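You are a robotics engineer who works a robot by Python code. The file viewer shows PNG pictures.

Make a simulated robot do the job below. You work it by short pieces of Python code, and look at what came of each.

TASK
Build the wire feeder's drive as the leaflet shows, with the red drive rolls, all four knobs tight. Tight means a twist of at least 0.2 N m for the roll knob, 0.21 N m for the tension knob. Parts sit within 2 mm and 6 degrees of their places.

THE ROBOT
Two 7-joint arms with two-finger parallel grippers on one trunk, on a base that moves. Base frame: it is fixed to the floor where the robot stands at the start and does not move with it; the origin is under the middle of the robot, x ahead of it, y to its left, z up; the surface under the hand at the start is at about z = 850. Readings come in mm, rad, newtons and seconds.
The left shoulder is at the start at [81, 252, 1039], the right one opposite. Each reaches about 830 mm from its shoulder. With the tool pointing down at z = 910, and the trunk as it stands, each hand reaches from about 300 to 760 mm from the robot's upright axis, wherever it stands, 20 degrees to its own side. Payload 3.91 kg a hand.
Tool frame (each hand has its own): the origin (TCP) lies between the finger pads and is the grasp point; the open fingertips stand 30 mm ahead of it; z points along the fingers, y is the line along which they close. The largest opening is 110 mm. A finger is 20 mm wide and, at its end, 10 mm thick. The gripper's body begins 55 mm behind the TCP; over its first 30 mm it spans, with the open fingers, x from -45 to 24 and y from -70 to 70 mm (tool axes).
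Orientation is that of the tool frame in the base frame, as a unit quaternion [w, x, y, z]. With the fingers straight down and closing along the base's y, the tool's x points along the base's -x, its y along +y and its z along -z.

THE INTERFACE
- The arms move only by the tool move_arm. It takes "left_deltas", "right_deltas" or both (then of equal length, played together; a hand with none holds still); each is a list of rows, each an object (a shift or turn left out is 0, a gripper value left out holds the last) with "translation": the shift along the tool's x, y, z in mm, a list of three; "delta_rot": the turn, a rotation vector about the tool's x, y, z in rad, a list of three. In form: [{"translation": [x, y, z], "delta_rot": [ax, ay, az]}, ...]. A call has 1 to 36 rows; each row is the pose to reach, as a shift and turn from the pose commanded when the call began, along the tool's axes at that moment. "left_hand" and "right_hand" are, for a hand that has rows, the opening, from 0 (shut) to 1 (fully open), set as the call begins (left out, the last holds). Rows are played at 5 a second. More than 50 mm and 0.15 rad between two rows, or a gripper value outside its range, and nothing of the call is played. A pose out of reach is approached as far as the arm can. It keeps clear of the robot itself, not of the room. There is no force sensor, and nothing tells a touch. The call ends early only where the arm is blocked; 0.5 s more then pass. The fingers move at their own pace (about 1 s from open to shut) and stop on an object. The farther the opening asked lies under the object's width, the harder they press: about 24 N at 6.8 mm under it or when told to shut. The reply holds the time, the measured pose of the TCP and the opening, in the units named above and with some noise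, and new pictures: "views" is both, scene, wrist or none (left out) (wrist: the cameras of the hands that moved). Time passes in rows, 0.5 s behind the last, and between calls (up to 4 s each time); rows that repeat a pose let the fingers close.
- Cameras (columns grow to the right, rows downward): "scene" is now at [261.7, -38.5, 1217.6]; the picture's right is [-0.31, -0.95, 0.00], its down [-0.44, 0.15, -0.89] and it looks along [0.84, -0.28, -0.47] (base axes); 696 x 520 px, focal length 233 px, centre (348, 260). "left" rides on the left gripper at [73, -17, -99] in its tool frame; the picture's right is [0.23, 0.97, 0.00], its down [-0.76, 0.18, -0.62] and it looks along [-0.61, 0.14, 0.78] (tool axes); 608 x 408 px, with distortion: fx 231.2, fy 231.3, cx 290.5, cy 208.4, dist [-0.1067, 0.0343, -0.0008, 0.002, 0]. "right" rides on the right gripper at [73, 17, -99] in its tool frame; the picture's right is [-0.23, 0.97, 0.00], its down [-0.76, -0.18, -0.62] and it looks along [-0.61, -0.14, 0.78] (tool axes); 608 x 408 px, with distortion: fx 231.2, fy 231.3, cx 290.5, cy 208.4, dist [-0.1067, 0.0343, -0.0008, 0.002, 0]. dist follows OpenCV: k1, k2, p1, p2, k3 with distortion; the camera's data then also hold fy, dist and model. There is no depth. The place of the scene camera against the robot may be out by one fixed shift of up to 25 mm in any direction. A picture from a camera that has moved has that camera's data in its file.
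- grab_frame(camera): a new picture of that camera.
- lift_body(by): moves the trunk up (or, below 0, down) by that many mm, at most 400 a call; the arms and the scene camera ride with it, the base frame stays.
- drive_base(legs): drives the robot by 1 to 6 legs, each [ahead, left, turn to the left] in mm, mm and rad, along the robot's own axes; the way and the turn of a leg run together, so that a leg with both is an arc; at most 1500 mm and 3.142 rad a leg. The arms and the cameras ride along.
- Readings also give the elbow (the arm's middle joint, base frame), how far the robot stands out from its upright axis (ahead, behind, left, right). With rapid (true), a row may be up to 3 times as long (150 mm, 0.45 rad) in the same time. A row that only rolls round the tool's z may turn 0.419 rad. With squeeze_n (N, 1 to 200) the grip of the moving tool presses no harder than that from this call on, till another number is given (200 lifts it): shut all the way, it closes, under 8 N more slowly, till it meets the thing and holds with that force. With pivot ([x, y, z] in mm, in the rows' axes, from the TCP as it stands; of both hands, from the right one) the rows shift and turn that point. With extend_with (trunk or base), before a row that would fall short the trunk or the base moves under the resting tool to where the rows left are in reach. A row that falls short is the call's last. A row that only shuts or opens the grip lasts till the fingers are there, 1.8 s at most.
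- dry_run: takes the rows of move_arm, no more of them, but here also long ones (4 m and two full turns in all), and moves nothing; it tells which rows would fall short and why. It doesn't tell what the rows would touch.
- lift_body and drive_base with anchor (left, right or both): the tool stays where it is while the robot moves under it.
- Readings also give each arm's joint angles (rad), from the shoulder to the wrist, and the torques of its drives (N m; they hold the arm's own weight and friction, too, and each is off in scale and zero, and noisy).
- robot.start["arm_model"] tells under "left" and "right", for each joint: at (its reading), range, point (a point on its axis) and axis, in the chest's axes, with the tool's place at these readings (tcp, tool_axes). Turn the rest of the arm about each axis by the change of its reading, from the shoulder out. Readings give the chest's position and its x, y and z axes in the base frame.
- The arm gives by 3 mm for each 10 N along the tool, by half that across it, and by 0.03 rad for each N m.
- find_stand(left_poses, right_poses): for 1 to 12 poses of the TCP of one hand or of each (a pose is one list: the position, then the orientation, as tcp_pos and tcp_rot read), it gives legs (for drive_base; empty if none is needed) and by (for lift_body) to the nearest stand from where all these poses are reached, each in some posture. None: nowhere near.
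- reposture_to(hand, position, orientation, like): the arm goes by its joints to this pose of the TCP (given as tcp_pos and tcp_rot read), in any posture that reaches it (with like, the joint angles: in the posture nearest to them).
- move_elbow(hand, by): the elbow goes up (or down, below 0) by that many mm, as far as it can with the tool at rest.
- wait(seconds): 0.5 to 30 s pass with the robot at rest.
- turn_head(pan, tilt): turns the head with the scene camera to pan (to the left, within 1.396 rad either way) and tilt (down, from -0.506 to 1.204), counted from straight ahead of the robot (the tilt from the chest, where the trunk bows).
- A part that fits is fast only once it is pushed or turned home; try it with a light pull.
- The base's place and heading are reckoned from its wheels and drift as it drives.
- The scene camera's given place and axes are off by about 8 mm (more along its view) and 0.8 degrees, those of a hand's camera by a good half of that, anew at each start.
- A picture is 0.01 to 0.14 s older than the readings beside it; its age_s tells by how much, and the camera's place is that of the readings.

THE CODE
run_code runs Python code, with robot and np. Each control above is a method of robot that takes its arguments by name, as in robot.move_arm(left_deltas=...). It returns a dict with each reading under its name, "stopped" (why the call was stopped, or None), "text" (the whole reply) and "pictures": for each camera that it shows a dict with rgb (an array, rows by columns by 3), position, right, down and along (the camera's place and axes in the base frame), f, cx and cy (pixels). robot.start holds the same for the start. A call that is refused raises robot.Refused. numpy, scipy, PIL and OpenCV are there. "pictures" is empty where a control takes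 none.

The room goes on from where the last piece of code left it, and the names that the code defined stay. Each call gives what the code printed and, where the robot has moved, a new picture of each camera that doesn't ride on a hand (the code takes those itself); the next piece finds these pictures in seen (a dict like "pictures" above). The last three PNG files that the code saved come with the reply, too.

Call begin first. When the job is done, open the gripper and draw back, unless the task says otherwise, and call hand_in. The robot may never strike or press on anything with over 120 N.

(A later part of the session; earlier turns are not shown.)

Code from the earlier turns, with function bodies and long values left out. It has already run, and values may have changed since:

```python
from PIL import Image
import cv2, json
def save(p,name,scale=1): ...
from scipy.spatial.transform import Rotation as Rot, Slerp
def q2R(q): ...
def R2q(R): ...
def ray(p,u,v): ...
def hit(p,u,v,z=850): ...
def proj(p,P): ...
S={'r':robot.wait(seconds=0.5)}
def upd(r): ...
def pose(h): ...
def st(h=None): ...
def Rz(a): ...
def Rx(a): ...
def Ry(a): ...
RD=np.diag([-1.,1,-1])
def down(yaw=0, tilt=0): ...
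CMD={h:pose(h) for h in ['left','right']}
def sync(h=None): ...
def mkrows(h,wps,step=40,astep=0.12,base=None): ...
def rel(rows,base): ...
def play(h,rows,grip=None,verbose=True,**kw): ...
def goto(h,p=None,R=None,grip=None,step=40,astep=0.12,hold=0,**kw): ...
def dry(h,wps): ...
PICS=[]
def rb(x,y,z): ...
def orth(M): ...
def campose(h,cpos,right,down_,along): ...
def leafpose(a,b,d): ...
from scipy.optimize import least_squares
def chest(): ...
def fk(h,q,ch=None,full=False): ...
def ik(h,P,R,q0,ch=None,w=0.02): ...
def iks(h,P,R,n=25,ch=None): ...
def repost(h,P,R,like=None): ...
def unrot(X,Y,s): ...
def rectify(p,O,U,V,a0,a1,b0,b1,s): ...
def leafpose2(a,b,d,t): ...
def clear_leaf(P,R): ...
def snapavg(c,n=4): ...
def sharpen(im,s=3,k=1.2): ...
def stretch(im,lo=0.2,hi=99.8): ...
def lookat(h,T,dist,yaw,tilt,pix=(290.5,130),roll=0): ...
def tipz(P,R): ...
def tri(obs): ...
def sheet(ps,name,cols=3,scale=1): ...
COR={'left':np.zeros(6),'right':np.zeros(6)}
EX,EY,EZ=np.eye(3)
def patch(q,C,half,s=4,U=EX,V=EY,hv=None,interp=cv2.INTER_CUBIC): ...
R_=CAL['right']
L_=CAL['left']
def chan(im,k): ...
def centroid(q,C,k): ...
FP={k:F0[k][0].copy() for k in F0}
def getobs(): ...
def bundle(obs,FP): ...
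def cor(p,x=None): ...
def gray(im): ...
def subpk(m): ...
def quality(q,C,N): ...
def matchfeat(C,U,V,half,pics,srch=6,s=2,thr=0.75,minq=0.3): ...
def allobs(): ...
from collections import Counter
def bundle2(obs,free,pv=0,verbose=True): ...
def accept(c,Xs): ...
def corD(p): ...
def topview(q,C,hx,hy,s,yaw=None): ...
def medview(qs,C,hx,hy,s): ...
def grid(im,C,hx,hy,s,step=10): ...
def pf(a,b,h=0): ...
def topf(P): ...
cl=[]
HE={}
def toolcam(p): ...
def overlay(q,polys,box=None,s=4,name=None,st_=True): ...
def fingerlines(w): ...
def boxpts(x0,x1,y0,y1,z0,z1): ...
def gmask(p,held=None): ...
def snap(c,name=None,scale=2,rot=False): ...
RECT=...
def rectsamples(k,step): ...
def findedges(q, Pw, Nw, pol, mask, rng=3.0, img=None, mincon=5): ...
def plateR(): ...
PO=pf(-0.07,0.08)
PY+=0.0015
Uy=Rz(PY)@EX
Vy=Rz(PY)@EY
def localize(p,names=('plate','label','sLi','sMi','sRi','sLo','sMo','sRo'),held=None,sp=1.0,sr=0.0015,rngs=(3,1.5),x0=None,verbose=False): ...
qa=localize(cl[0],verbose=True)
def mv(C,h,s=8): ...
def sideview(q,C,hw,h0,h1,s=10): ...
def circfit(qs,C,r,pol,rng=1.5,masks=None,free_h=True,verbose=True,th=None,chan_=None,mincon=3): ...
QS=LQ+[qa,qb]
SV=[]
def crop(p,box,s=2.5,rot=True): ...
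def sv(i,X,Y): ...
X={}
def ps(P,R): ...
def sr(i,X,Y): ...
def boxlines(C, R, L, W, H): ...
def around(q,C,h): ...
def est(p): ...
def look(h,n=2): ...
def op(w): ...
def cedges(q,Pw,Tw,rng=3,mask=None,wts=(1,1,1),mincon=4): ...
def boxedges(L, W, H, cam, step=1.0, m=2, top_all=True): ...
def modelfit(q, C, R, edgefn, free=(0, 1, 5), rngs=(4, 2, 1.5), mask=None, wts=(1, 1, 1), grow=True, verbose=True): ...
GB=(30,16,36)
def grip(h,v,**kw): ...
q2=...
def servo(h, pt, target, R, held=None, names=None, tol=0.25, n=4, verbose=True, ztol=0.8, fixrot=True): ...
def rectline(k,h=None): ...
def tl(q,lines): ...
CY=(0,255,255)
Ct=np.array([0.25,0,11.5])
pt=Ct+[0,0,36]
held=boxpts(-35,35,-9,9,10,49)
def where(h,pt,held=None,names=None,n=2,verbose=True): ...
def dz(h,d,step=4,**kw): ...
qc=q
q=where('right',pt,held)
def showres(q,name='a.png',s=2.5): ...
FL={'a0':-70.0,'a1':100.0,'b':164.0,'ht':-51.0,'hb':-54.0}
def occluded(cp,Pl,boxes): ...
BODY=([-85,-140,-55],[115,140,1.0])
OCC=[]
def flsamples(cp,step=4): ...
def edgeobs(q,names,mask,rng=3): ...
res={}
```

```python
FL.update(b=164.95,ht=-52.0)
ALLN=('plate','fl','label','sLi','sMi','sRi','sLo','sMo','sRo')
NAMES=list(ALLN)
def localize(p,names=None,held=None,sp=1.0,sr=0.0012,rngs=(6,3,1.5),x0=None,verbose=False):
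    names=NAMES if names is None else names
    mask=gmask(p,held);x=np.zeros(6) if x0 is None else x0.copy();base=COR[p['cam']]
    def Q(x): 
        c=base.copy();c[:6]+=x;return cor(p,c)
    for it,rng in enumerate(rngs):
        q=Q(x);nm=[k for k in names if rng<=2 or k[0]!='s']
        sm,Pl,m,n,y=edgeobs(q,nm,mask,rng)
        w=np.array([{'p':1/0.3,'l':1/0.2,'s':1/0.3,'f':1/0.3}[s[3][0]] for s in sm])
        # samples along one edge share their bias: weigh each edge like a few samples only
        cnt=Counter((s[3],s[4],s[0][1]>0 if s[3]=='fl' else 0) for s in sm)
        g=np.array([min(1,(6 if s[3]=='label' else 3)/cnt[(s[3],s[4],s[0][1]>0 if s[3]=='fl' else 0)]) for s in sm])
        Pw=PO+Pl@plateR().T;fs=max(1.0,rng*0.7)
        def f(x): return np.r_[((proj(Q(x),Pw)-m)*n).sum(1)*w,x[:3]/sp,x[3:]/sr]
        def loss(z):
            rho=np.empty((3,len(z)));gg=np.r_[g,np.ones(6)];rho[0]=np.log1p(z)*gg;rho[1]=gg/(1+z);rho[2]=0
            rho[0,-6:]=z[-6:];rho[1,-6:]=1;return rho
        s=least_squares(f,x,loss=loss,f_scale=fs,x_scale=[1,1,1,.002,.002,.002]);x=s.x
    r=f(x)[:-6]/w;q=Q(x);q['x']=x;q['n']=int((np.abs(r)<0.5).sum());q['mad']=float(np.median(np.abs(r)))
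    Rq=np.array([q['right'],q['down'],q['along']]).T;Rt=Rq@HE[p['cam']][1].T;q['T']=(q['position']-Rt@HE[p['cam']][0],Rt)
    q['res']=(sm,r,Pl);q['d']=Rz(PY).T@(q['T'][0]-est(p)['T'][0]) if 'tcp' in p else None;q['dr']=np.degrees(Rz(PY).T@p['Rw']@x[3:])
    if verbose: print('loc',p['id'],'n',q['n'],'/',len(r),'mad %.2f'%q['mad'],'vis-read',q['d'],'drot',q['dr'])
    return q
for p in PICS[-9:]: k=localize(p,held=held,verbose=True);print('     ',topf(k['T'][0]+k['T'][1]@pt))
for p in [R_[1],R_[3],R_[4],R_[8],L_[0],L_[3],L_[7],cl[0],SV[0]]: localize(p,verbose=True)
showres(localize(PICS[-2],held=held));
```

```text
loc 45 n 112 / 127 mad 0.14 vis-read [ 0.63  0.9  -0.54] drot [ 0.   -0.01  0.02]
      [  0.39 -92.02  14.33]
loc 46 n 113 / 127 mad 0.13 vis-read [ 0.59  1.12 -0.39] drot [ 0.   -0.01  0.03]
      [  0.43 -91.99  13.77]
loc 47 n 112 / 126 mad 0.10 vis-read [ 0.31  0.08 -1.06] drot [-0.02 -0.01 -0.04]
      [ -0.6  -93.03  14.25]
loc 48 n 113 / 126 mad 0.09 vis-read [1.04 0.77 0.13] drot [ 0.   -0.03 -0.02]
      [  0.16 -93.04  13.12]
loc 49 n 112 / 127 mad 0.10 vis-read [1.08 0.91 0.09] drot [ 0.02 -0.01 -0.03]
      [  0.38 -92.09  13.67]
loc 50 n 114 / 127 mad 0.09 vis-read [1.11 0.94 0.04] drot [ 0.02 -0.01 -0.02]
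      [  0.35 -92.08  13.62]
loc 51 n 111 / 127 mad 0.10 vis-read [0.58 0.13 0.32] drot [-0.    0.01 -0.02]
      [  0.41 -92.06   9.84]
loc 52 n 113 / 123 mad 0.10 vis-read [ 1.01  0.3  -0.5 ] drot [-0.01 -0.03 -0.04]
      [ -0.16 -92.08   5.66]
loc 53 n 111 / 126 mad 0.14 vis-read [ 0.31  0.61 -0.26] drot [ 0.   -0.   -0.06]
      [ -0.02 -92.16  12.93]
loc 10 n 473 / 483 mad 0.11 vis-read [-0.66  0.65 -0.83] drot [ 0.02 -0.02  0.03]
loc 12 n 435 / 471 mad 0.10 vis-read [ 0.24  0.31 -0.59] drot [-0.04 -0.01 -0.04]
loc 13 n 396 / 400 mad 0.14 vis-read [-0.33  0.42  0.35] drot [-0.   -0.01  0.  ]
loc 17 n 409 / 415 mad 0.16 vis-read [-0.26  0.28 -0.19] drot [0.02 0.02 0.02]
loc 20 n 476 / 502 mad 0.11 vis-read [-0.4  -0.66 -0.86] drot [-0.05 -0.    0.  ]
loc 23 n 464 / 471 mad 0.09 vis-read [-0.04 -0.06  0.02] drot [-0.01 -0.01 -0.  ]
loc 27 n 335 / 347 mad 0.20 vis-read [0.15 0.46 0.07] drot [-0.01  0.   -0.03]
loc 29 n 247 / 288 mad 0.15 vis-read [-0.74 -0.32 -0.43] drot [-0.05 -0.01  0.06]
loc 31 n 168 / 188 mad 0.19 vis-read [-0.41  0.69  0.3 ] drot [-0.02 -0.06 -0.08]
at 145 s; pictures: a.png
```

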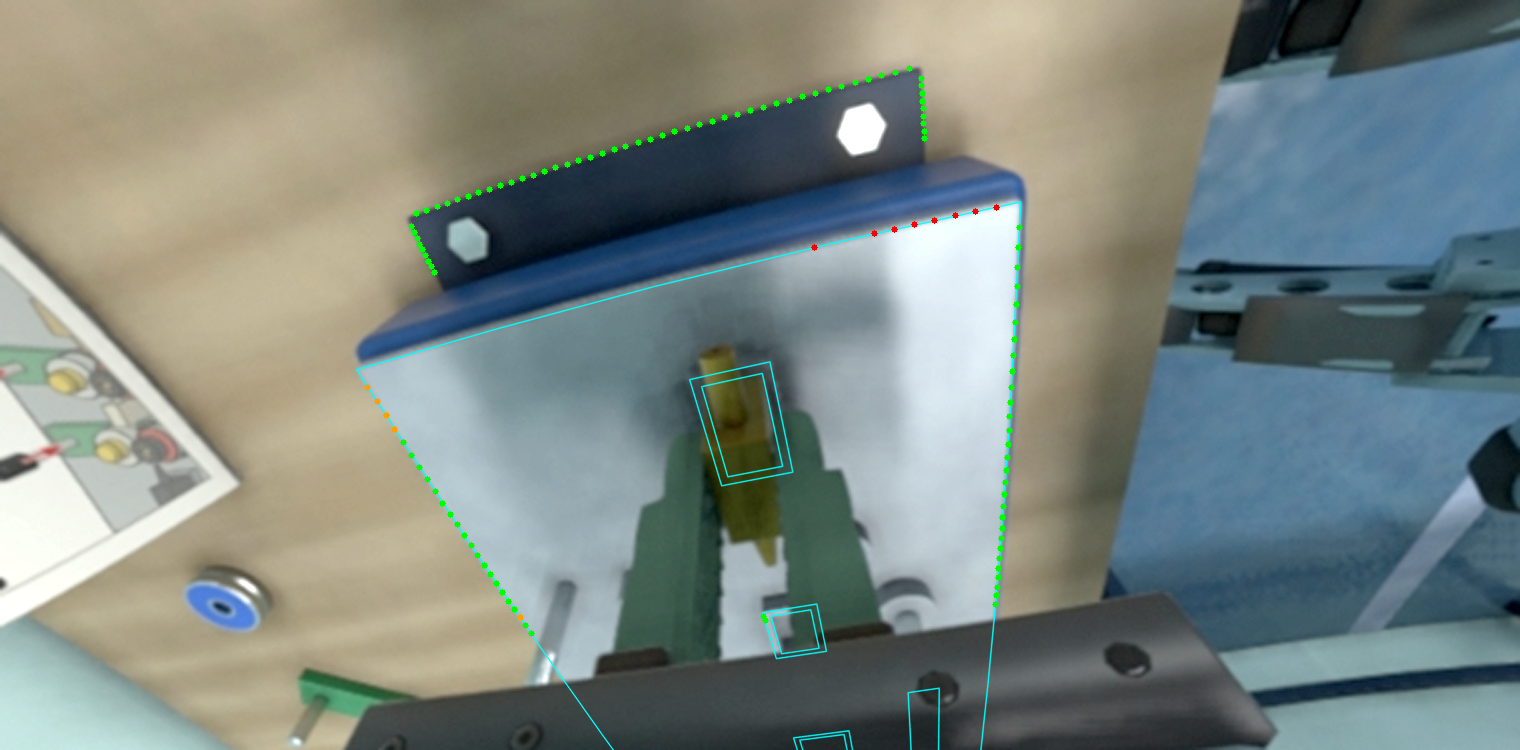

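```python
_rs0=rectsamples
def edgeobs(q,names,mask,rng=3):
    cp=topf(q['position']);res=[]
    sm0=sum([rectsamples(k,5 if k=='plate' else 2) for k in names if k!='fl'],[])
    sm0=[s for s in sm0 if not(s[3]=='plate' and (cp-np.array(s[0]))@np.array(s[1])>5)]
    groups=[(sm0,[0.15,0.45,0.4])]
    if 'fl' in names: groups.append((flsamples(cp),[0.7,0.3,0]))
    for sm,wt in groups:
        if sm and OCC:
            oc=occluded(cp,np.array([s[0] for s in sm],float),OCC);sm=[s for s,k in zip(sm,oc) if not k]
        if not sm: continue
        Pl=np.array([s[0] for s in sm],float);Nl=np.array([s[1] for s in sm],float)
        m,n,y,ok=findedges(q,PO+Pl@plateR().T,Nl@plateR().T,[s[2] for s in sm],mask,rng,np.asarray(q['rgb']).astype(np.float32)@np.array(wt,np.float32))
        res.append(([s for s,o in zip(sm,ok) if o],Pl[ok],m[ok],n[ok],y[ok]))
    if not res: return [],np.zeros((0,3)),np.zeros((0,2)),np.zeros((0,2)),np.zeros(0)
    return (sum([r[0] for r in res],[]),)+tuple(np.concatenate([r[i] for r in res]) for i in range(1,5))
for d in[-4,-3.5,-3,-3,-2]:
    dz('right',d);q=where('right',pt,held)
    if q['a'][2]-q['c'][2]>2.5: break
```

```text
vis [  0.35 -92.19   8.58] read [ -0.72 -92.28   7.91] cmd [ -0.31 -93.04   9.49] w 15.5 tq [15.21, 1.25, 11.96, -1.35, 0.16, -0.15, -0.16]
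 vis [ -0.09 -92.24   4.49] read [ -0.31 -92.46   4.45] cmd [ -0.31 -93.04   5.99] w 15.5 tq [15.01, 1.34, 11.6, -1.25, 0.46, -0.75, -0.21]
 vis [ -0.05 -92.19   2.57] read [  0.36 -92.95   2.82] cmd [ -0.31 -93.04   2.99] w 15.5 tq [14.12, 1.08, 10.81, -0.94, 0.64, -0.79, -0.2]
 vis [ -0.01 -92.15   1.13] read [ -0.02 -92.37   1.15] cmd [ -0.31 -93.04  -0.01] w 15.5 tq [13.45, 1.62, 10.04, -1.56, 0.13, -0.68, -0.18]
 vis [ -0.   -92.15   1.13] read [ -0.02 -92.37   1.05] cmd [ -0.31 -93.04  -2.01] w 15.5 tq [12.64, 1.11, 8.21, -0.94, 0.12, -0.55, -0.2]
at 150 s; pictures: scene
```

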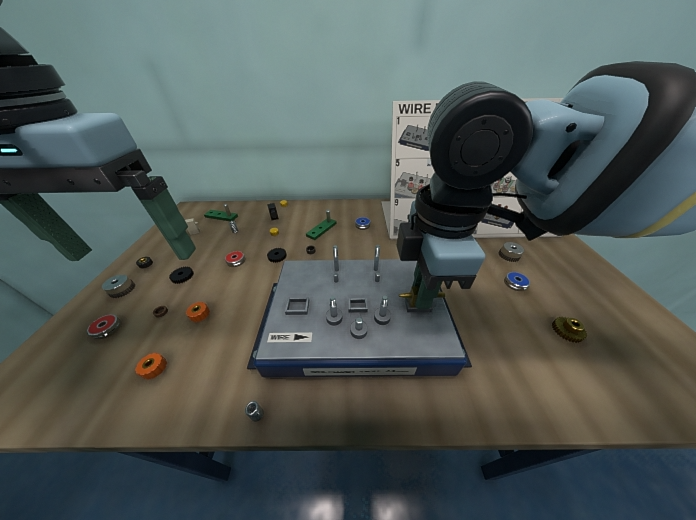

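```python
for d in[-2,-2]:
    dz('right',d);q=where('right',pt,held)
qd=q
dz('right',7);q=where('right',pt,held)
dz('right',2);q=where('right',pt,held)
sheet([overlay(toolcam(k),boxlines(Ct,RD,*GB),(250,130,335,235),7) for k in(q2,qd,q)],'a.png',3)
```

```text
vis [ -0.   -92.15   1.12] read [  0.03 -92.32   1.06] cmd [ -0.31 -93.04  -4.01] w 15.5 tq [11.37, 0.95, 6.52, -0.54, 0.13, -0.44, -0.16]
 vis [ -0.06 -92.28   1.06] read [ -0.03 -92.31   0.94] cmd [ -0.31 -93.04  -6.01] w 15.5 tq [9.68, 0.84, 4.78, -0.5, 0.14, -0.37, -0.16]
 vis [  0.04 -92.23   1.15] read [ -0.05 -93.23   1.21] cmd [ -0.31 -93.04   0.99] w 15.5 tq [13.76, 1.46, 9.99, -1.45, 0.1, -0.66, -0.16]
 vis [  0.05 -92.24   1.18] read [ -0.09 -93.28   1.31] cmd [ -0.31 -93.04   2.99] w 15.5 tq [15.1, 1.8, 11.86, -1.47, 0.12, -0.73, -0.18]
at 154 s; pictures: scene, a.png
```

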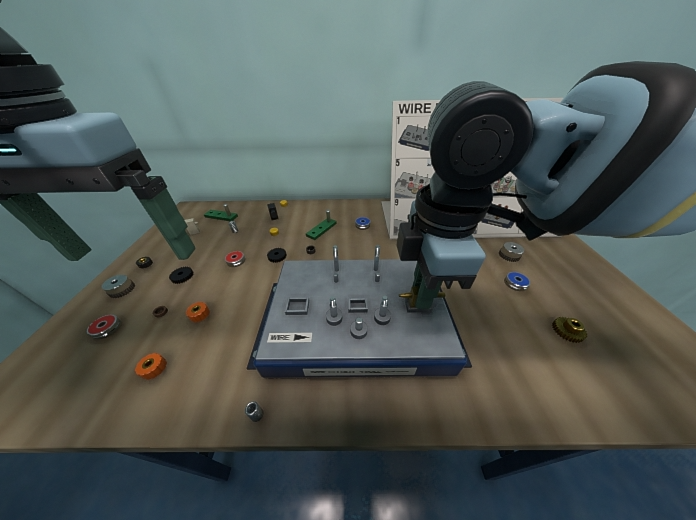

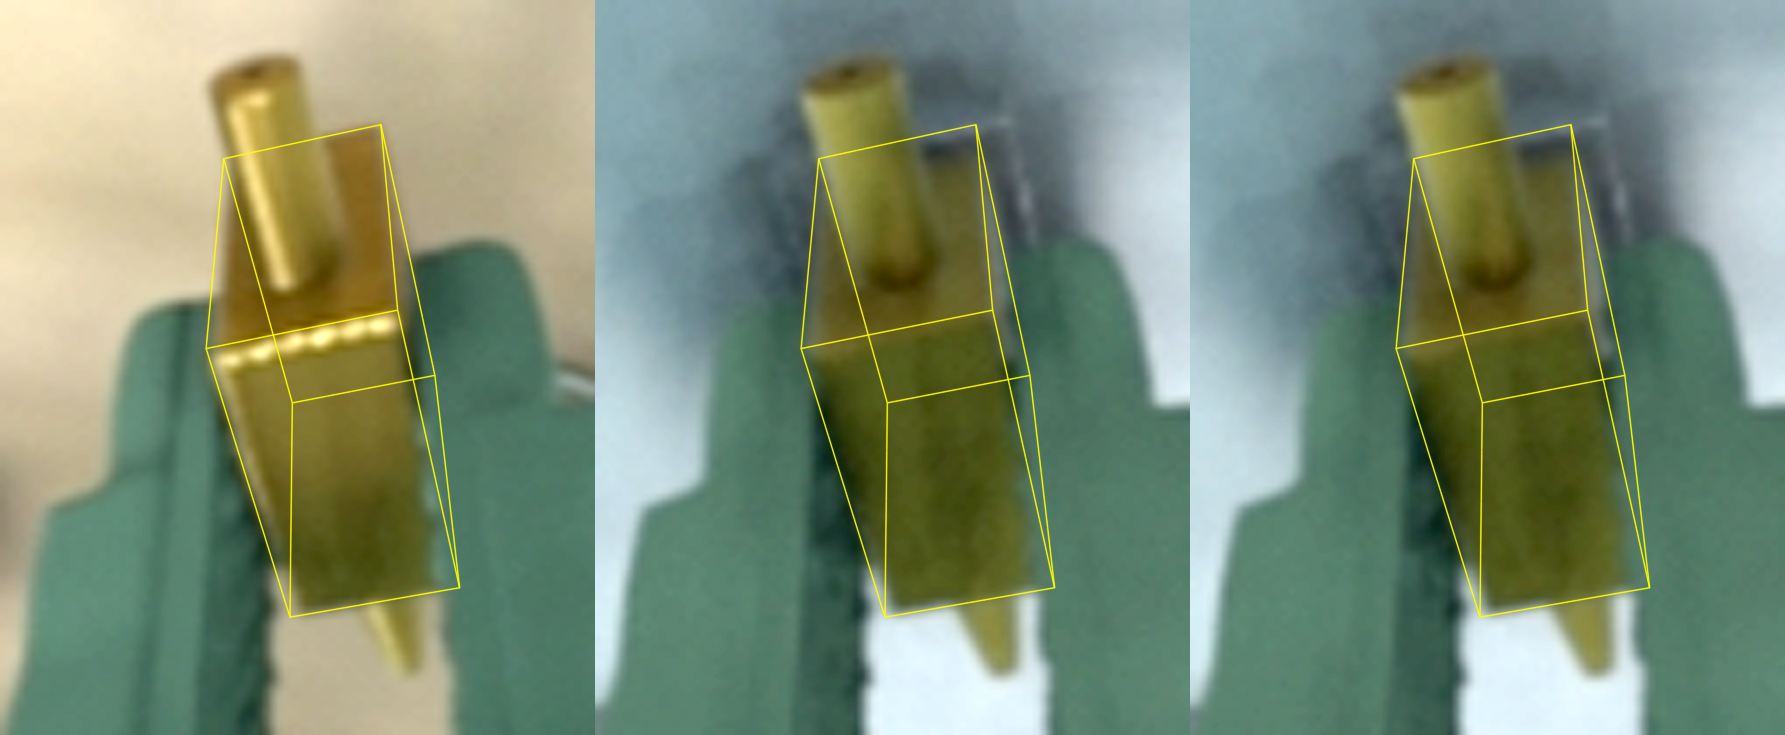

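```python
dz('right',1.2);q=where('right',pt,held)
dz('right',-7);q=where('right',pt,held)
dz('right',3.8)
grip('right',op(30))
dz('right',45,step=15)
goto('right',pf(0,-92,115),down(PY+0.7));qa_=localize(snapavg('right'),verbose=True)
goto('right',pf(-30,-92,110),down(PY,0.25));qb_=localize(snapavg('right'),verbose=True)
Rb=Rz(PY+np.pi/2)
sheet([overlay(k,boxlines(pf(0,-92,36),Rb,*GB)+[(rectline('sRo'),CY)],around(k,pf(0,-92,20),50),8) for k in(qa_,qb_)],'a.png',2)
```

```text
vis [  0.08 -92.18   3.86] read [ -0.73 -93.1    3.6 ] cmd [ -0.31 -93.04   4.19] w 15.5 tq [15.23, 1.19, 12.37, -1.48, 0.13, -0.22, -0.14]
 vis [  0.04 -92.19   1.1 ] read [ -0.44 -92.03   1.39] cmd [ -0.31 -93.04  -2.81] w 15.5 tq [12.82, 0.7, 8.28, -0.7, 0.42, -0.67, -0.13]
right at [ 343.2 -461.8  953.3] err [ 0.71 -1.99  0.51] aerr 0.002 w 30.5 t 157.4
right at [ 342.4 -459.4 1018.7] err [-0.49 -0.38 -0.6 ] aerr 0.007 w 30.5 t 160.4
loc 65 n 315 / 422 mad 0.22 vis-read [ 0.61  0.48 -0.45] drot [-0.07 -0.    0.02]
right at [ 313.4 -455.6 1014.9] err [ 0.21 -0.76  0.6 ] aerr 0.005 w 30.5 t 162.7
loc 66 n 307 / 351 mad 0.16 vis-read [-0.35  0.58 -0.84] drot [-0.03 -0.09  0.1 ]
at 163 s; pictures: scene, a.png
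```

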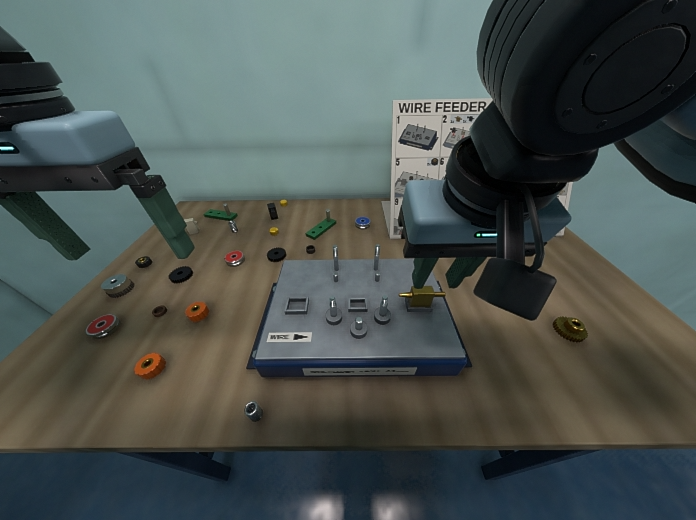

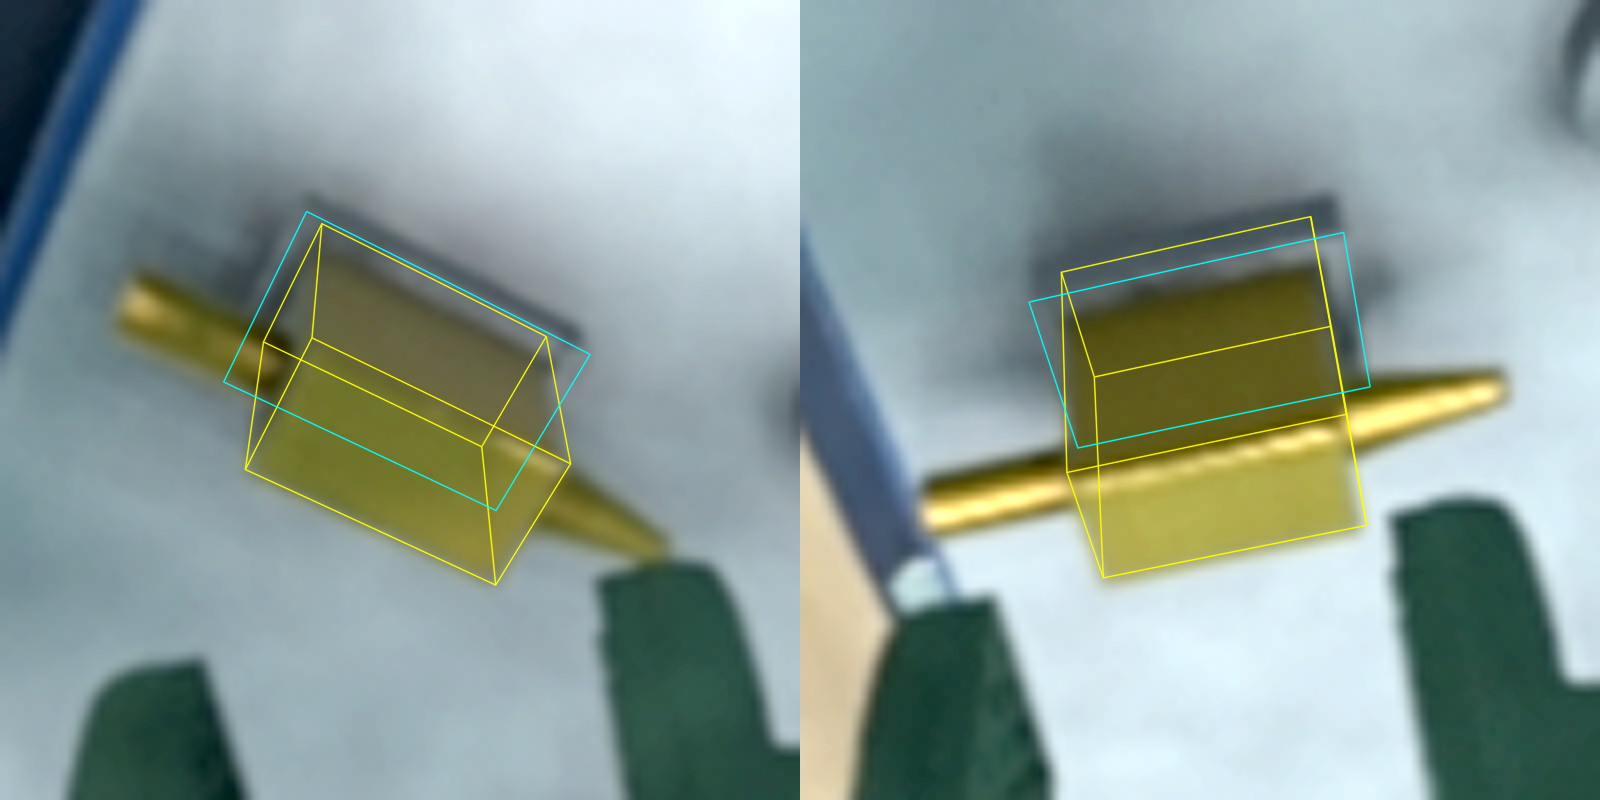

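```python
ZT=849.3
OCC.append(([-8.5,-128,0],[8.5,-58,38]));NAMES.remove('sRi')
# part places in the plate frame
PART={k:topf(v) for k,v in dict(black=[738,-197,886.3],cream=[696.8,3.2,886.3],spring1=X['spring1'],cap1=X['cap1'],cap2=X['cap2'],knobB2=X['knobB2'],knobB1=X['knobB1'],gear1=X['gear1'],gear2=[566.5,-221.5,858.3],red1=FP['red1'],red2=FP['red2'],press1=X['press1'],press2=X['press2'],knobO1=X['knobO1'],pinion=[296,-705.5,872],arm1pin=X['arm1pin'],arm1h2=X['arm1h2'],arm2pin=X['arm2pin'],arm2h2=X['arm2h2']).items()}
PART['knobO2']=topf(hit(*sv(0,681,482),869.3));PART['spring2']=topf(hit(qa,1183/2.5,148/2.5,875.3))
PART['blue1']=topf(FP['blue1']);PART['blue2']=topf(FP['blue2'])
PART['ring1']=topf(hit(*sv(1,924,1210),855));PART['ring2']=topf(hit(*sv(2,1405,497),857))
for k in PART: print(k,PART[k])
def drive(d,l=0,t=0):
    r=upd(robot.drive_base(legs=[[d,l,t]]));upd(robot.wait(seconds=0.5));sync()
    print('base',r['robot x, y, heading'],r['stopped'],[l for l in r['text'].split('\n') if l.split(':')[0] not in r])
goto('right',rb(360,-330,1070),down(PY))
goto('left',rb(470,260,1020),down(PY),grip=op(44))
drive(170)
Pb=pf(*PART['black'])
goto('left',[Pb[0]-30,Pb[1],985],down(0.28));goto('left',[Pb[0],Pb[1],940],down(0.28))
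q=look('left');st()
GK=(26,20,37)
overlay(q,boxlines(Pb,Rz(0.28),*GK),around(q,Pb,70),6,'a.png');
```

```text
black [354.79 222.46 -18.  ]
cream [286.13 414.97 -18.  ]
spring1 [289.07 310.2  -29.3 ]
cap1 [275.72 203.41 -44.28]
cap2 [427.84 208.8  -44.81]
knobB2 [337.72 488.57 -39.31]
knobB1 [161.23 462.56 -40.58]
gear1 [124.76 363.21 -45.69]
gear2 [188.37 174.33 -46.  ]
red1 [170.58 266.82 -41.18]
red2 [  1.43 427.71 -40.99]
press1 [ 89.39 465.48 -31.92]
press2 [ 178.5  -345.98  -33.4 ]
knobO1 [ 26.36 278.23 -35.32]
pinion [ -12.13 -342.61  -32.3 ]
arm1pin [354.2  346.89 -13.6 ]
arm1h2 [371.31 406.62 -45.6 ]
arm2pin [317.    63.34 -15.78]
arm2h2 [266.94  98.45 -47.97]
knobO2 [-68.1  300.81 -35.  ]
spring2 [-128.06  133.73  -29.  ]
blue1 [307.39 -24.44 -41.79]
blue2 [  92.63 -313.7   -40.1 ]
ring1 [ 33.04 353.92 -49.3 ]
ring2 [201.99 100.5  -47.3 ]
right at [ 195.3 -684.3 1071.6] err [-1.18  0.37  1.6 ] aerr 0.007 w 30.5 t 165.2
left at [ 392.8 -118.4 1021.1] err [ 1.09 -1.25  1.1 ] aerr 0.002 w 44.3 t 166.1
base [56.0, -328.4, -0.155] None []
left at [ 708.1 -198.4  985.8] err [ 0.1 -1.4  0.8] aerr 0.004 w 44.3 t 169.9
left at [ 737.8 -197.8  942. ] err [-0.2 -0.8  2. ] aerr 0.006 w 44.3 t 170.8
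left [737.6, -198.1, 942.0] [0.0, -0.14, 0.99, -0.003] w 44.3 q [2.374, 0.471, -1.663, 1.061, 1.735, -1.663, 1.023] elb [493.5, -12.3, 1097.4]
right [362.6, -710.6, 1071.5] [-0.001, 0.073, 0.997, 0.002] w 30.5 q [2.714, 1.208, -1.422, 2.105, 2.126, -2.016, 1.035] elb [168.2, -902.6, 1114.9]
t 171.3 base [56.4, -328.5, -0.155] stopped None
at 171 s; pictures: scene, a.png
```

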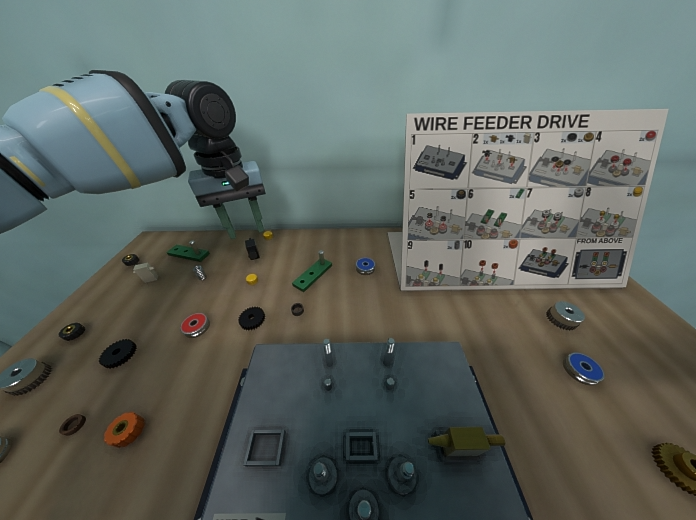

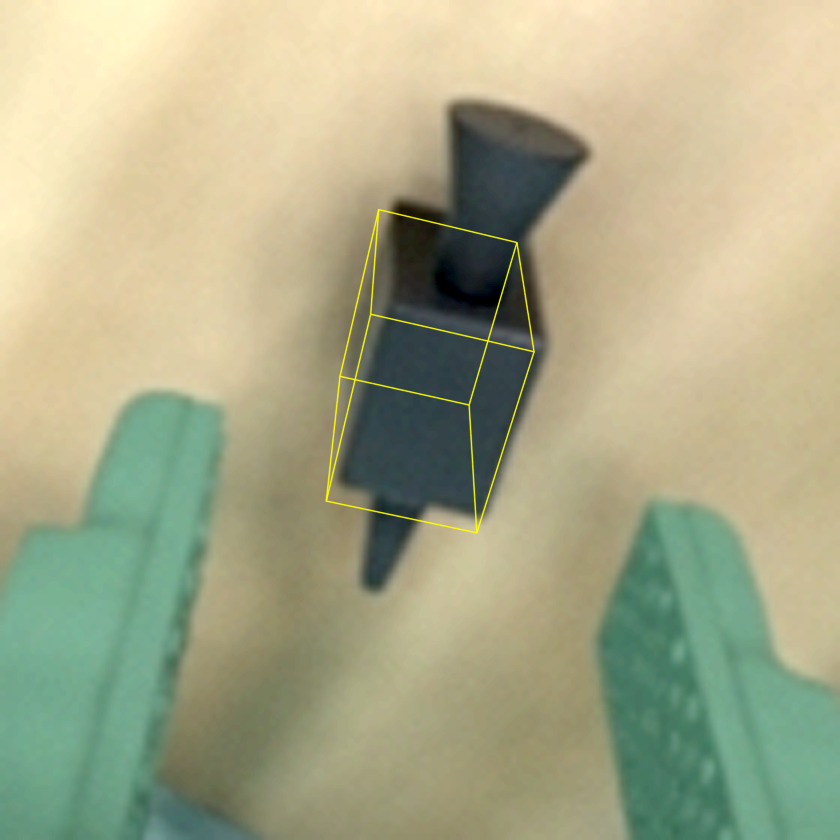

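```python
def pickbox(h,C,R,G,gz,wts=(1,1,1),q=None,rngs=(5,3,1.5)):
    q=look(h) if q is None else q
    C,R=modelfit(q,C,R,lambda c:boxedges(*G,c),mask=gmask(q),wts=wts,rngs=rngs)
    yaw=np.arctan2(R[1,0],R[0,0]);off=CMD[h][0]-q['T'][0]
    goto(h,[C[0]+off[0],C[1]+off[1],C[2]+36],down(yaw),step=20,verbose=False)
    q=look(h);C,R=modelfit(q,C,R,lambda c:boxedges(*G,c),mask=gmask(q),wts=wts,rngs=(3,2,1.5))
    yaw=np.arctan2(R[1,0],R[0,0]);off=CMD[h][0]-q['T'][0]
    if np.linalg.norm((C-q['T'][0])[:2])>4: print('moved?');return q,None
    goto(h,[C[0]+off[0],C[1]+off[1],gz],down(yaw),step=15,verbose=False)
    q=look(h);C,R=modelfit(q,C,R,lambda c:boxedges(*G,c),mask=gmask(q),wts=wts,rngs=(3,2,1.5))
    Tp,Tr=q['T'];rl=Tr.T@(C-Tp);print('in tool',rl,'yaw in tool',np.degrees(Rot.from_matrix(RD.T@Tr.T@R).as_rotvec()))
    return q,rl
qk,rl=pickbox('left',Pb,Rz(0.28),GK,ZT+49,q=q)
if rl is not None and np.abs(rl[:2]).max()<2:
    grip('left',0);dz('left',60,step=20);q2=look('left')
    Ct=rl.copy();Ct[1]=0
    sheet([overlay(toolcam(k),boxlines(c_,RD,*GK),around(toolcam(k),Ct+[0,0,10],50),7) for k,c_ in((qk,rl),(q2,Ct))],'a.png',2)
```

```text
fit [ 735.69 -196.68  886.3 ] yaw 0.261 mad 0.13 n 172 bias -0.24
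fit [ 735.19 -197.31  886.3 ] yaw 0.258 mad 0.15 n 167 bias -0.25
fit [ 736.09 -196.62  886.3 ] yaw 0.259 mad 0.13 n 159 bias -0.18
in tool [-0.66 -0.19 12.68] yaw in tool [ 0.06 -0.05  0.13]
left at [ 735.9 -196.7  898.6] err [ 0.57 -1.88  0.3 ] aerr 0.001 w 19.1 t 175.0
at 177 s; pictures: scene, a.png
```

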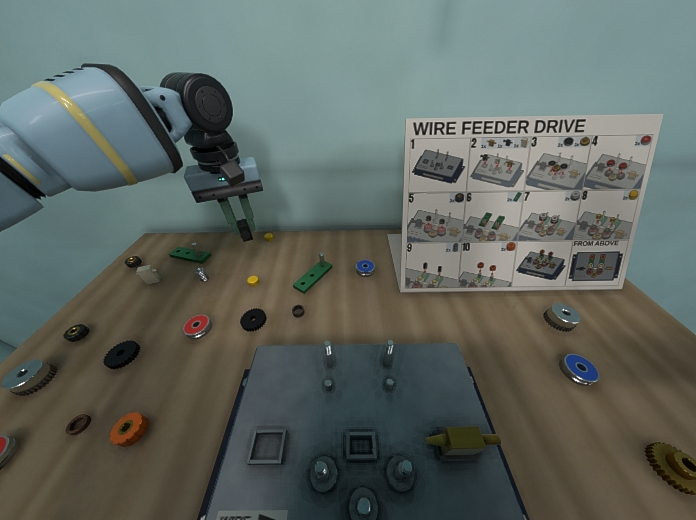

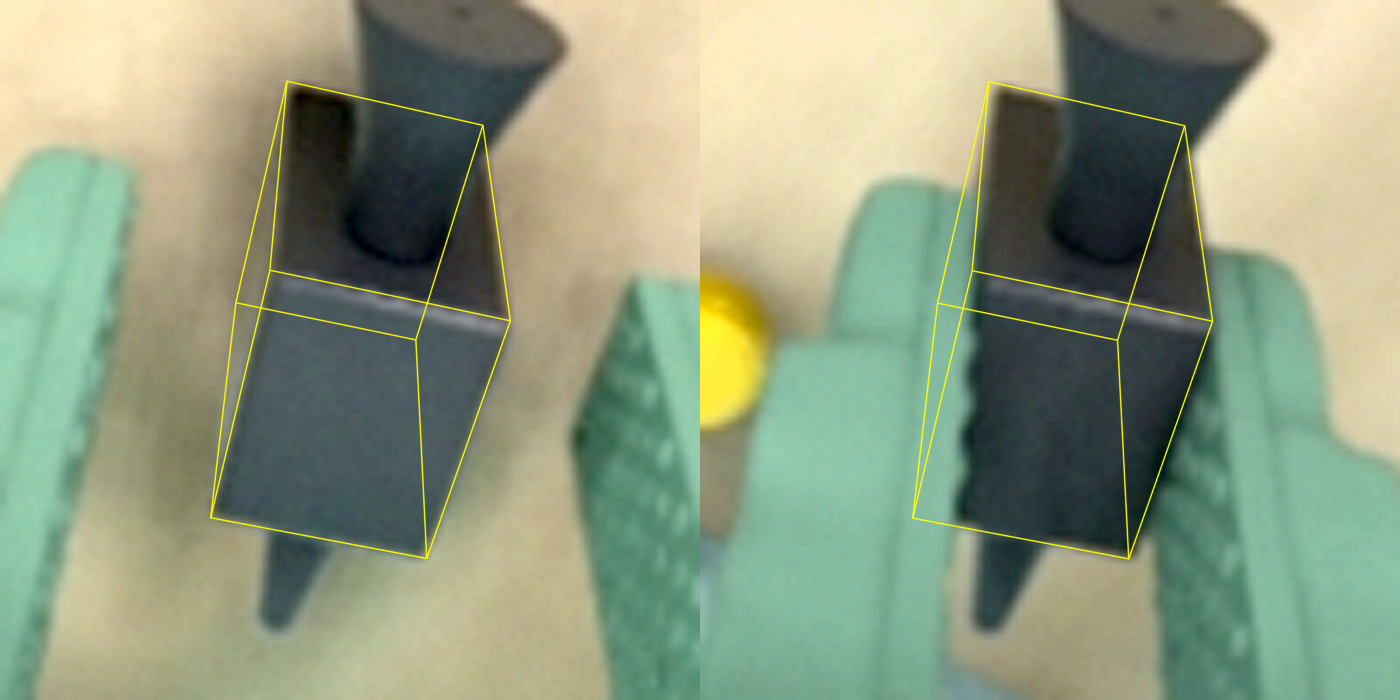

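```python
def driveto(fw,lf=0):
    # stand given relative to the plate: 471 mm before its origin, plus fw
    b=S['r']['robot x, y, heading'];T=pf(-471.3+fw,-3.5+lf)
    d=Rz(b[2]).T@(T-np.array([b[0],b[1],T[2]]));t=(PY-0.007)-b[2]
    drive(float(d[0]),float(d[1]),float(t) if abs(t)>0.012 else 0.0)
print(topf([-111.3,-305.5,0]))
def reloc(h,held=None,p=None,verbose=True,gain=1.0):
    global PO,PY,Uy,Vy
    p=snapavg(h,2) if p is None else p
    q0=est(p);q=localize(p,held=held,sp=8,sr=0.01,rngs=(12,8,4,2,1.5))
    # planar move of the plate that explains the camera's correction
    R0=np.array([q0['right'],q0['down'],q0['along']]).T;R1=np.array([q['right'],q['down'],q['along']]).T
    dy=Rot.from_matrix(R0@R1.T).as_rotvec()
    ref=pf(0,0,0);newPO=q0['position']+Rz(dy[2])@(PO-q['position'])
    if verbose: print('reloc shift',newPO-PO,'rot',np.degrees(dy),'n',q['n'],'/',len(q['res'][1]),'mad %.2f'%q['mad'])
    if q['n']>0.6*len(q['res'][1]) and q['n']>60:
        PO=PO+gain*(newPO-PO)*[1,1,0];PY+=gain*dy[2];Uy=Rz(PY)@EX;Vy=Rz(PY)@EY
    else: print('reloc NOT used')
    return q
held=boxpts(-36,42,-11,11,10,52);pt=Ct+[0,0,37]
goto('left',rb(470,230,1030),down(PY))
driveto(0)
goto('left',pf(0,70,125),down(PY));reloc('left',held)
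goto('left',pf(0,92,110),down(PY-0.8));q=reloc('left',held,gain=0.5)
showres(localize(PICS[-1],held=held,verbose=True));
```

```text
[-471.14   -3.19 -904.3 ]
left at [ 555.5 -174.5 1029.8] err [-0.77 -0.68 -0.2 ] aerr 0.005 w 19.1 t 178.7
base [-109.3, -302.2, -0.15] None []
left at [ 368.7 -296.8 1026.7] err [ 3.26  1.79 -2.6 ] aerr 0.005 w 19.1 t 182.8
reloc shift [ 2.22  0.31 -1.18] rot [ 0.08  0.08 -0.23] n 287 / 301 mad 0.08
left at [ 372.6 -276.2 1013.8] err [ 1.5   0.35 -0.5 ] aerr 0.003 w 19.1 t 185.1
reloc shift [ 0.75 -1.26 -0.61] rot [ 0.07  0.03 -0.07] n 292 / 329 mad 0.14
loc 72 n 292 / 329 mad 0.15 vis-read [-0.36  0.35  0.75] drot [-0.02 -0.    0.02]
at 186 s; pictures: scene, a.png
```

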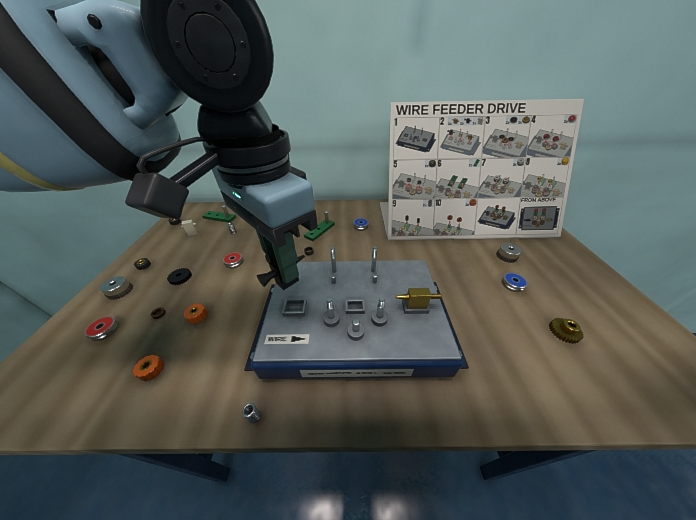

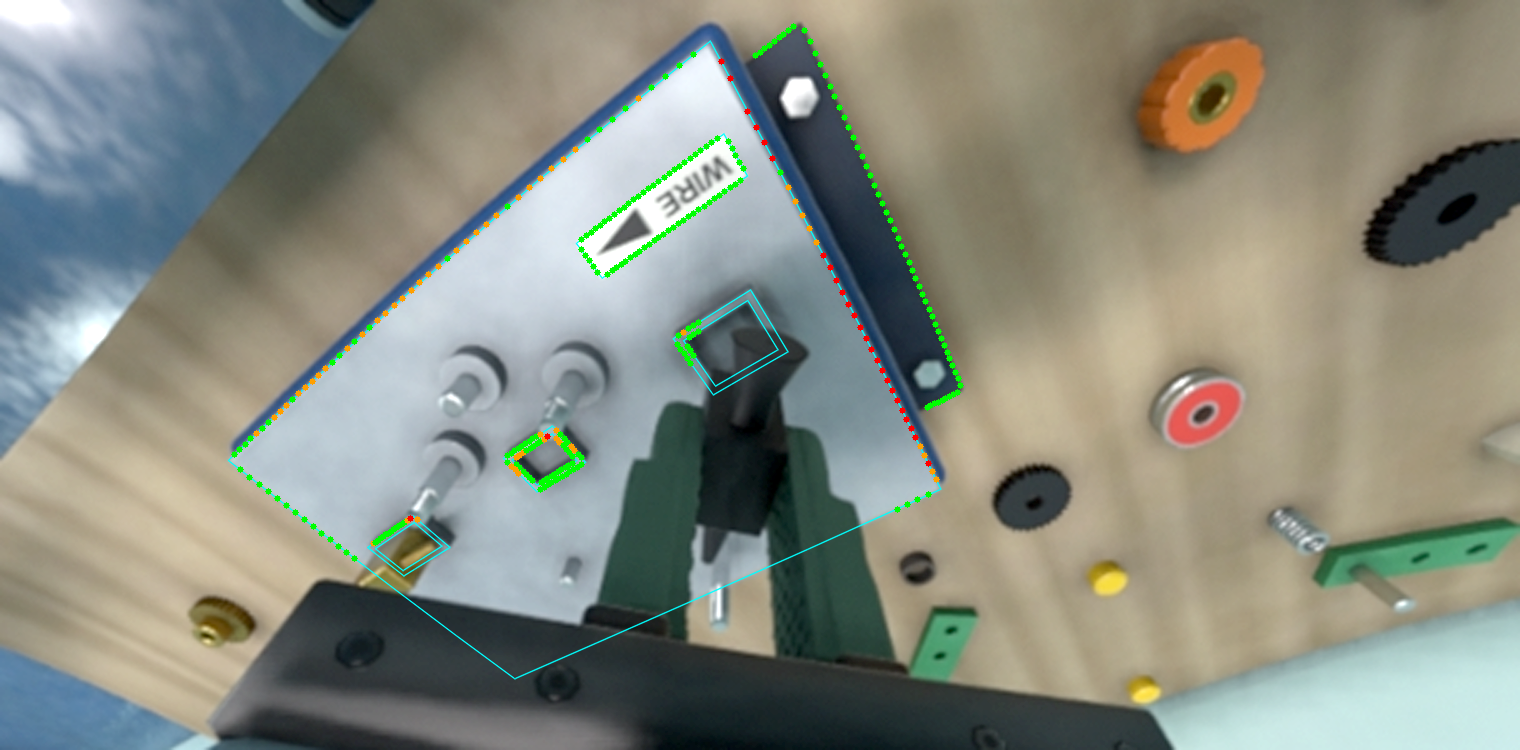

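```python
def lower(h,pt,ab,hend,held,steps,lag=2.2,corr=True,press=2.5):
    # go down by the given steps, keep centred, stop when the part lags behind the command
    q=where(h,pt,held);off0=q['a'][2]-q['c'][2]
    for d in steps:
        e=np.array([ab[0]-q['a'][0],ab[1]-q['a'][1],0]);e=e*0.6 if (corr and 0.3<np.linalg.norm(e)<2) else e*0
        goto(h,CMD[h][0]+Rz(PY)@e+[0,0,-d],step=4,verbose=False);q=where(h,pt,held)
        lg=q['a'][2]-q['c'][2]-off0
        if lg>lag: print(' lag %.1f at h %.1f'%(lg,q['a'][2]));break
    q['lag']=lg
    return q
Rg=down(PY-np.pi/2);tgt=pf(0,92,13)
goto('left',tgt-Rg@pt+[0,0,30],Rg);goto('left',tgt-Rg@pt,Rg,step=15)
q,e=servo('left',pt,tgt,Rg,held,tol=0.35)
q=lower('left',pt,(0,92),0,held,[3,3,3,3,3,2])
overlay(q,[(rectline('sLo'),CY)]+tl(q,boxlines(Ct,RD,*GK)),(220,100,370,240),6,'a.png');
```

```text
left at [ 372.9 -277.2  994.1] err [ 1.27 -0.66 -2.88] aerr 0.002 w 19.1 t 187.5
left at [ 371.4 -276.1  965.4] err [-0.23  0.44 -1.58] aerr 0.003 w 19.1 t 188.2
 servo e(plate) [ 0.35 -0.69  1.76] rot [ 0.04  0.15 -0.14] n 172 mad 0.10 dx [ 0.89  0.15 -0.14]
 servo e(plate) [-0.75  0.28 -0.38] rot [ 0.07  0.09 -0.12] n 176 mad 0.11 dx [ 0.28 -0.13 -0.76]
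 servo e(plate) [-0.73  0.3  -0.25] rot [ 0.07  0.08 -0.12] n 176 mad 0.11 dx [ 0.27 -0.14 -0.73]
 servo e(plate) [ 0.32 -0.7  -0.14] rot [ 0.05  0.12 -0.11] n 177 mad 0.08 dx [ 0.48 -0.97  0.51]
 servo e(plate) [ 0.33  0.34 -0.03] rot [-0.01  0.16 -0.14] n 165 mad 0.11 dx [ 0.98 -1.52 -0.51]
 vis [-0.33 91.7  13.06] read [-0.25 90.79 13.07] cmd [-0.8  91.19 13.99] w 19.1 tq [16.82, 0.05, 7.4, -1.68, -0.15, -0.03, 0.1]
 vis [-0.38 91.65  9.8 ] read [ 0.31 91.69  9.76] cmd [-0.6  91.37 10.99] w 19.1 tq [17.07, 0.24, 7.59, -1.27, -0.01, -0.14, 0.04]
 vis [ 0.09 91.67  7.63] read [-0.2  91.52  7.46] cmd [-0.37 91.58  7.99] w 19.1 tq [16.41, 0.59, 6.88, -1.32, -0.09, -0.07, 0.1]
 vis [-0.06 91.66  4.4 ] read [-0.32 91.54  3.84] cmd [-0.43 91.78  4.99] w 19.1 tq [17.17, 0.51, 7.83, -1.23, -0.16, -0.11, 0.05]
 vis [-0.04 91.74  1.32] read [-1.   91.87  2.13] cmd [-0.39 91.99  1.99] w 19.1 tq [16.92, 0.27, 7.36, -1.7, -0.03, -0.04, 0.08]
 vis [-0.14 91.66 -0.53] read [-0.   91.37 -0.26] cmd [-0.39 91.99 -1.01] w 19.1 tq [15.79, -0.28, 6.6, -1.49, -0.09, -0.11, 0.08]
 vis [-0.01 91.62 -0.61] read [ 0.14 91.29 -0.31] cmd [-0.31 92.19 -3.01] w 19.1 tq [13.94, -0.11, 4.96, -1.15, -0.46, 0.18, 0.08]
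 lag 3.3 at h -0.6
at 199 s; pictures: scene, a.png
```

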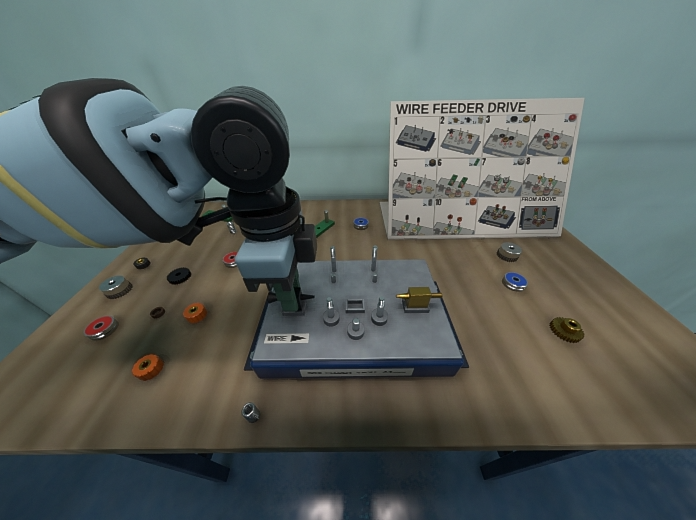

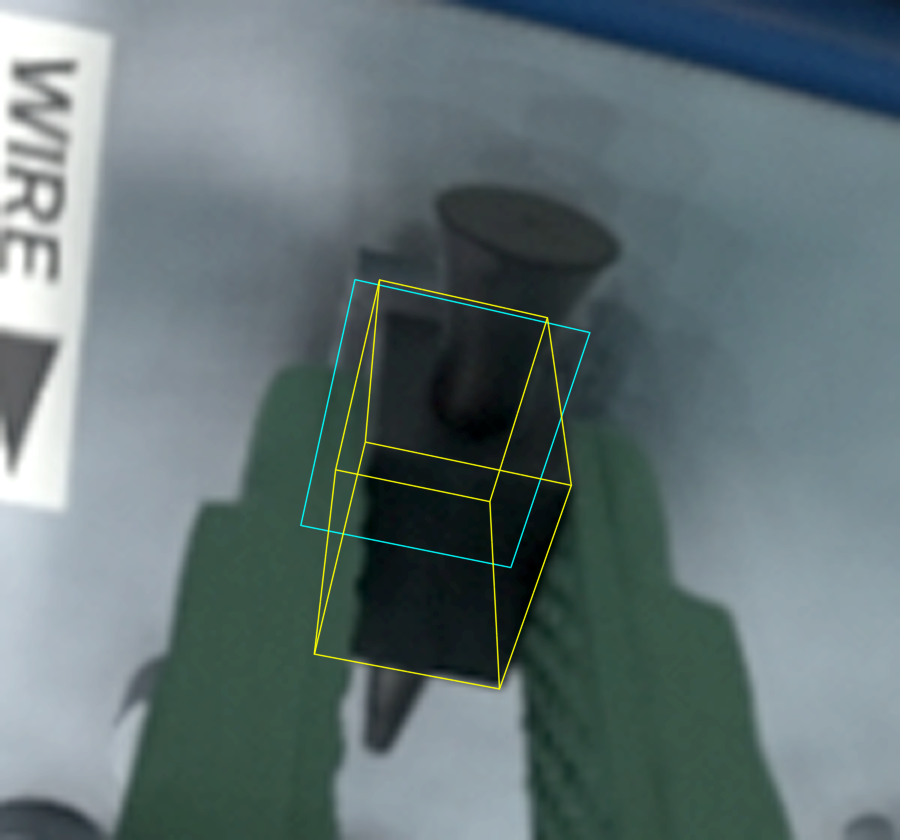

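```python
dz('left',-3);where('left',pt,held);dz('left',5.8)
grip('left',op(32));dz('left',70,step=20)
OCC.append(([-10.5,58,0],[10.5,130,39]));NAMES.remove('sLi')
goto('left',rb(470,260,1030),down(PY-0.8),grip=op(38))
driveto(170)
Pc=pf(*PART['cream']);yc=-1.345+(PY+0.1396)
goto('left',[Pc[0],Pc[1],990],down(yc));goto('left',[Pc[0],Pc[1],940],down(yc))
q=look('left');st('left')
GC=(22,14,37)
overlay(q,boxlines(Pc,Rz(yc),*GC),around(q,Pc,70),5,'a.png');
```

```text
vis [-0.04 91.6  -0.65] read [-0.1  90.83 -0.31] cmd [-0.31 92.19 -6.01] w 19.1 tq [11.23, -0.7, 2.94, -0.72, -0.01, 0.1, 0.06]
left at [ 372.8 -275.5  951.3] err [ 1.32  0.84 -2.47] aerr 0.006 w 32.1 t 201.1
left at [ 392.4 -115.4 1028.5] err [-1.38 -0.14 -1.5 ] aerr 0.007 w 38.3 t 204.2
base [54.9, -327.1, -0.155] None []
left at [702.2   1.3 990.6] err [1.04 0.04 0.6 ] aerr 0.007 w 38.3 t 208.1
left at [699.9  -0.9 940.5] err [-1.26 -2.16  0.5 ] aerr 0.002 w 38.3 t 209.6
left [699.9, -0.9, 940.5] [0.0, 0.625, 0.78, -0.001] w 38.3 q [2.295, 0.962, -1.539, 1.332, 1.62, -1.738, -0.822] elb [423.5, 126.3, 1079.4]
t 210.1 base [55.4, -327.2, -0.155] stopped None
at 210 s; pictures: scene, a.png
```

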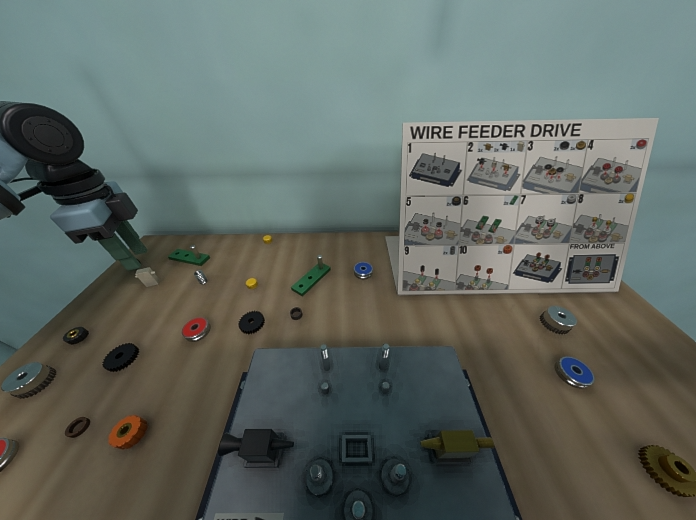

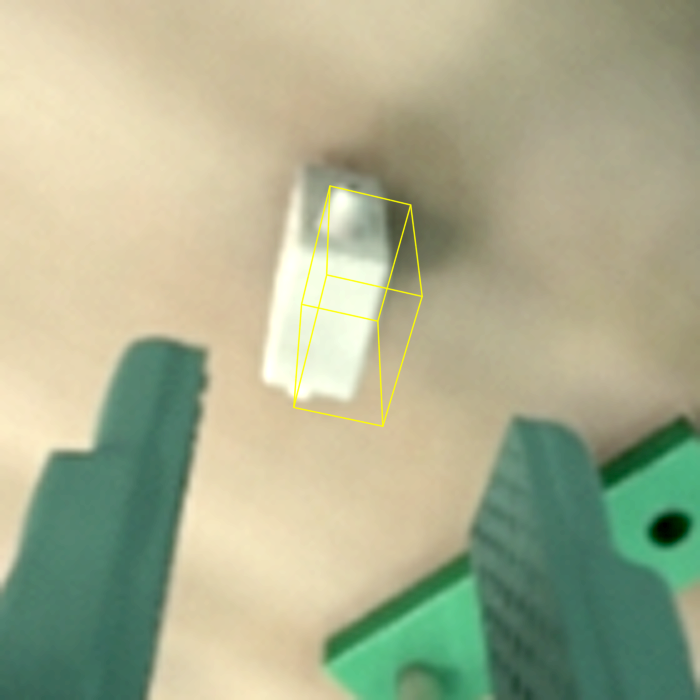

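```python
def shift(q,C,du,dv):
    u,v=proj(q,C)[0];return hit(q,u+du,v+dv,C[2])
Pc=shift(q,Pc,-6.6,-5.2)
qk,rl=pickbox('left',Pc,Rz(yc),GC,ZT+49,q=q,wts=(0.3,0.7,1),rngs=(3,2,1.5))
if rl is not None and np.abs(rl[:2]).max()<2:
    grip('left',0);dz('left',60,step=20);q2=look('left')
    Ct=rl.copy();Ct[1]=0
    sheet([overlay(toolcam(k),boxlines(c_,RD,*GC),around(toolcam(k),Ct+[0,0,10],45),7) for k,c_ in((qk,rl),(q2,Ct))],'a.png',2)
```

```text
fit [694.9    3.17 886.3 ] yaw -1.340 mad 0.12 n 149 bias 0.01
fit [695.43   3.58 886.3 ] yaw -1.347 mad 0.14 n 157 bias -0.18
fit [694.06   3.19 886.3 ] yaw -1.329 mad 0.19 n 141 bias -0.11
in tool [-1.19  0.35 13.93] yaw in tool [0.15 0.12 1.22]
left at [694.3   4.5 900.2] err [-0.81  0.52  1.9 ] aerr 0.006 w 13.2 t 213.1
at 215 s; pictures: scene, a.png
```

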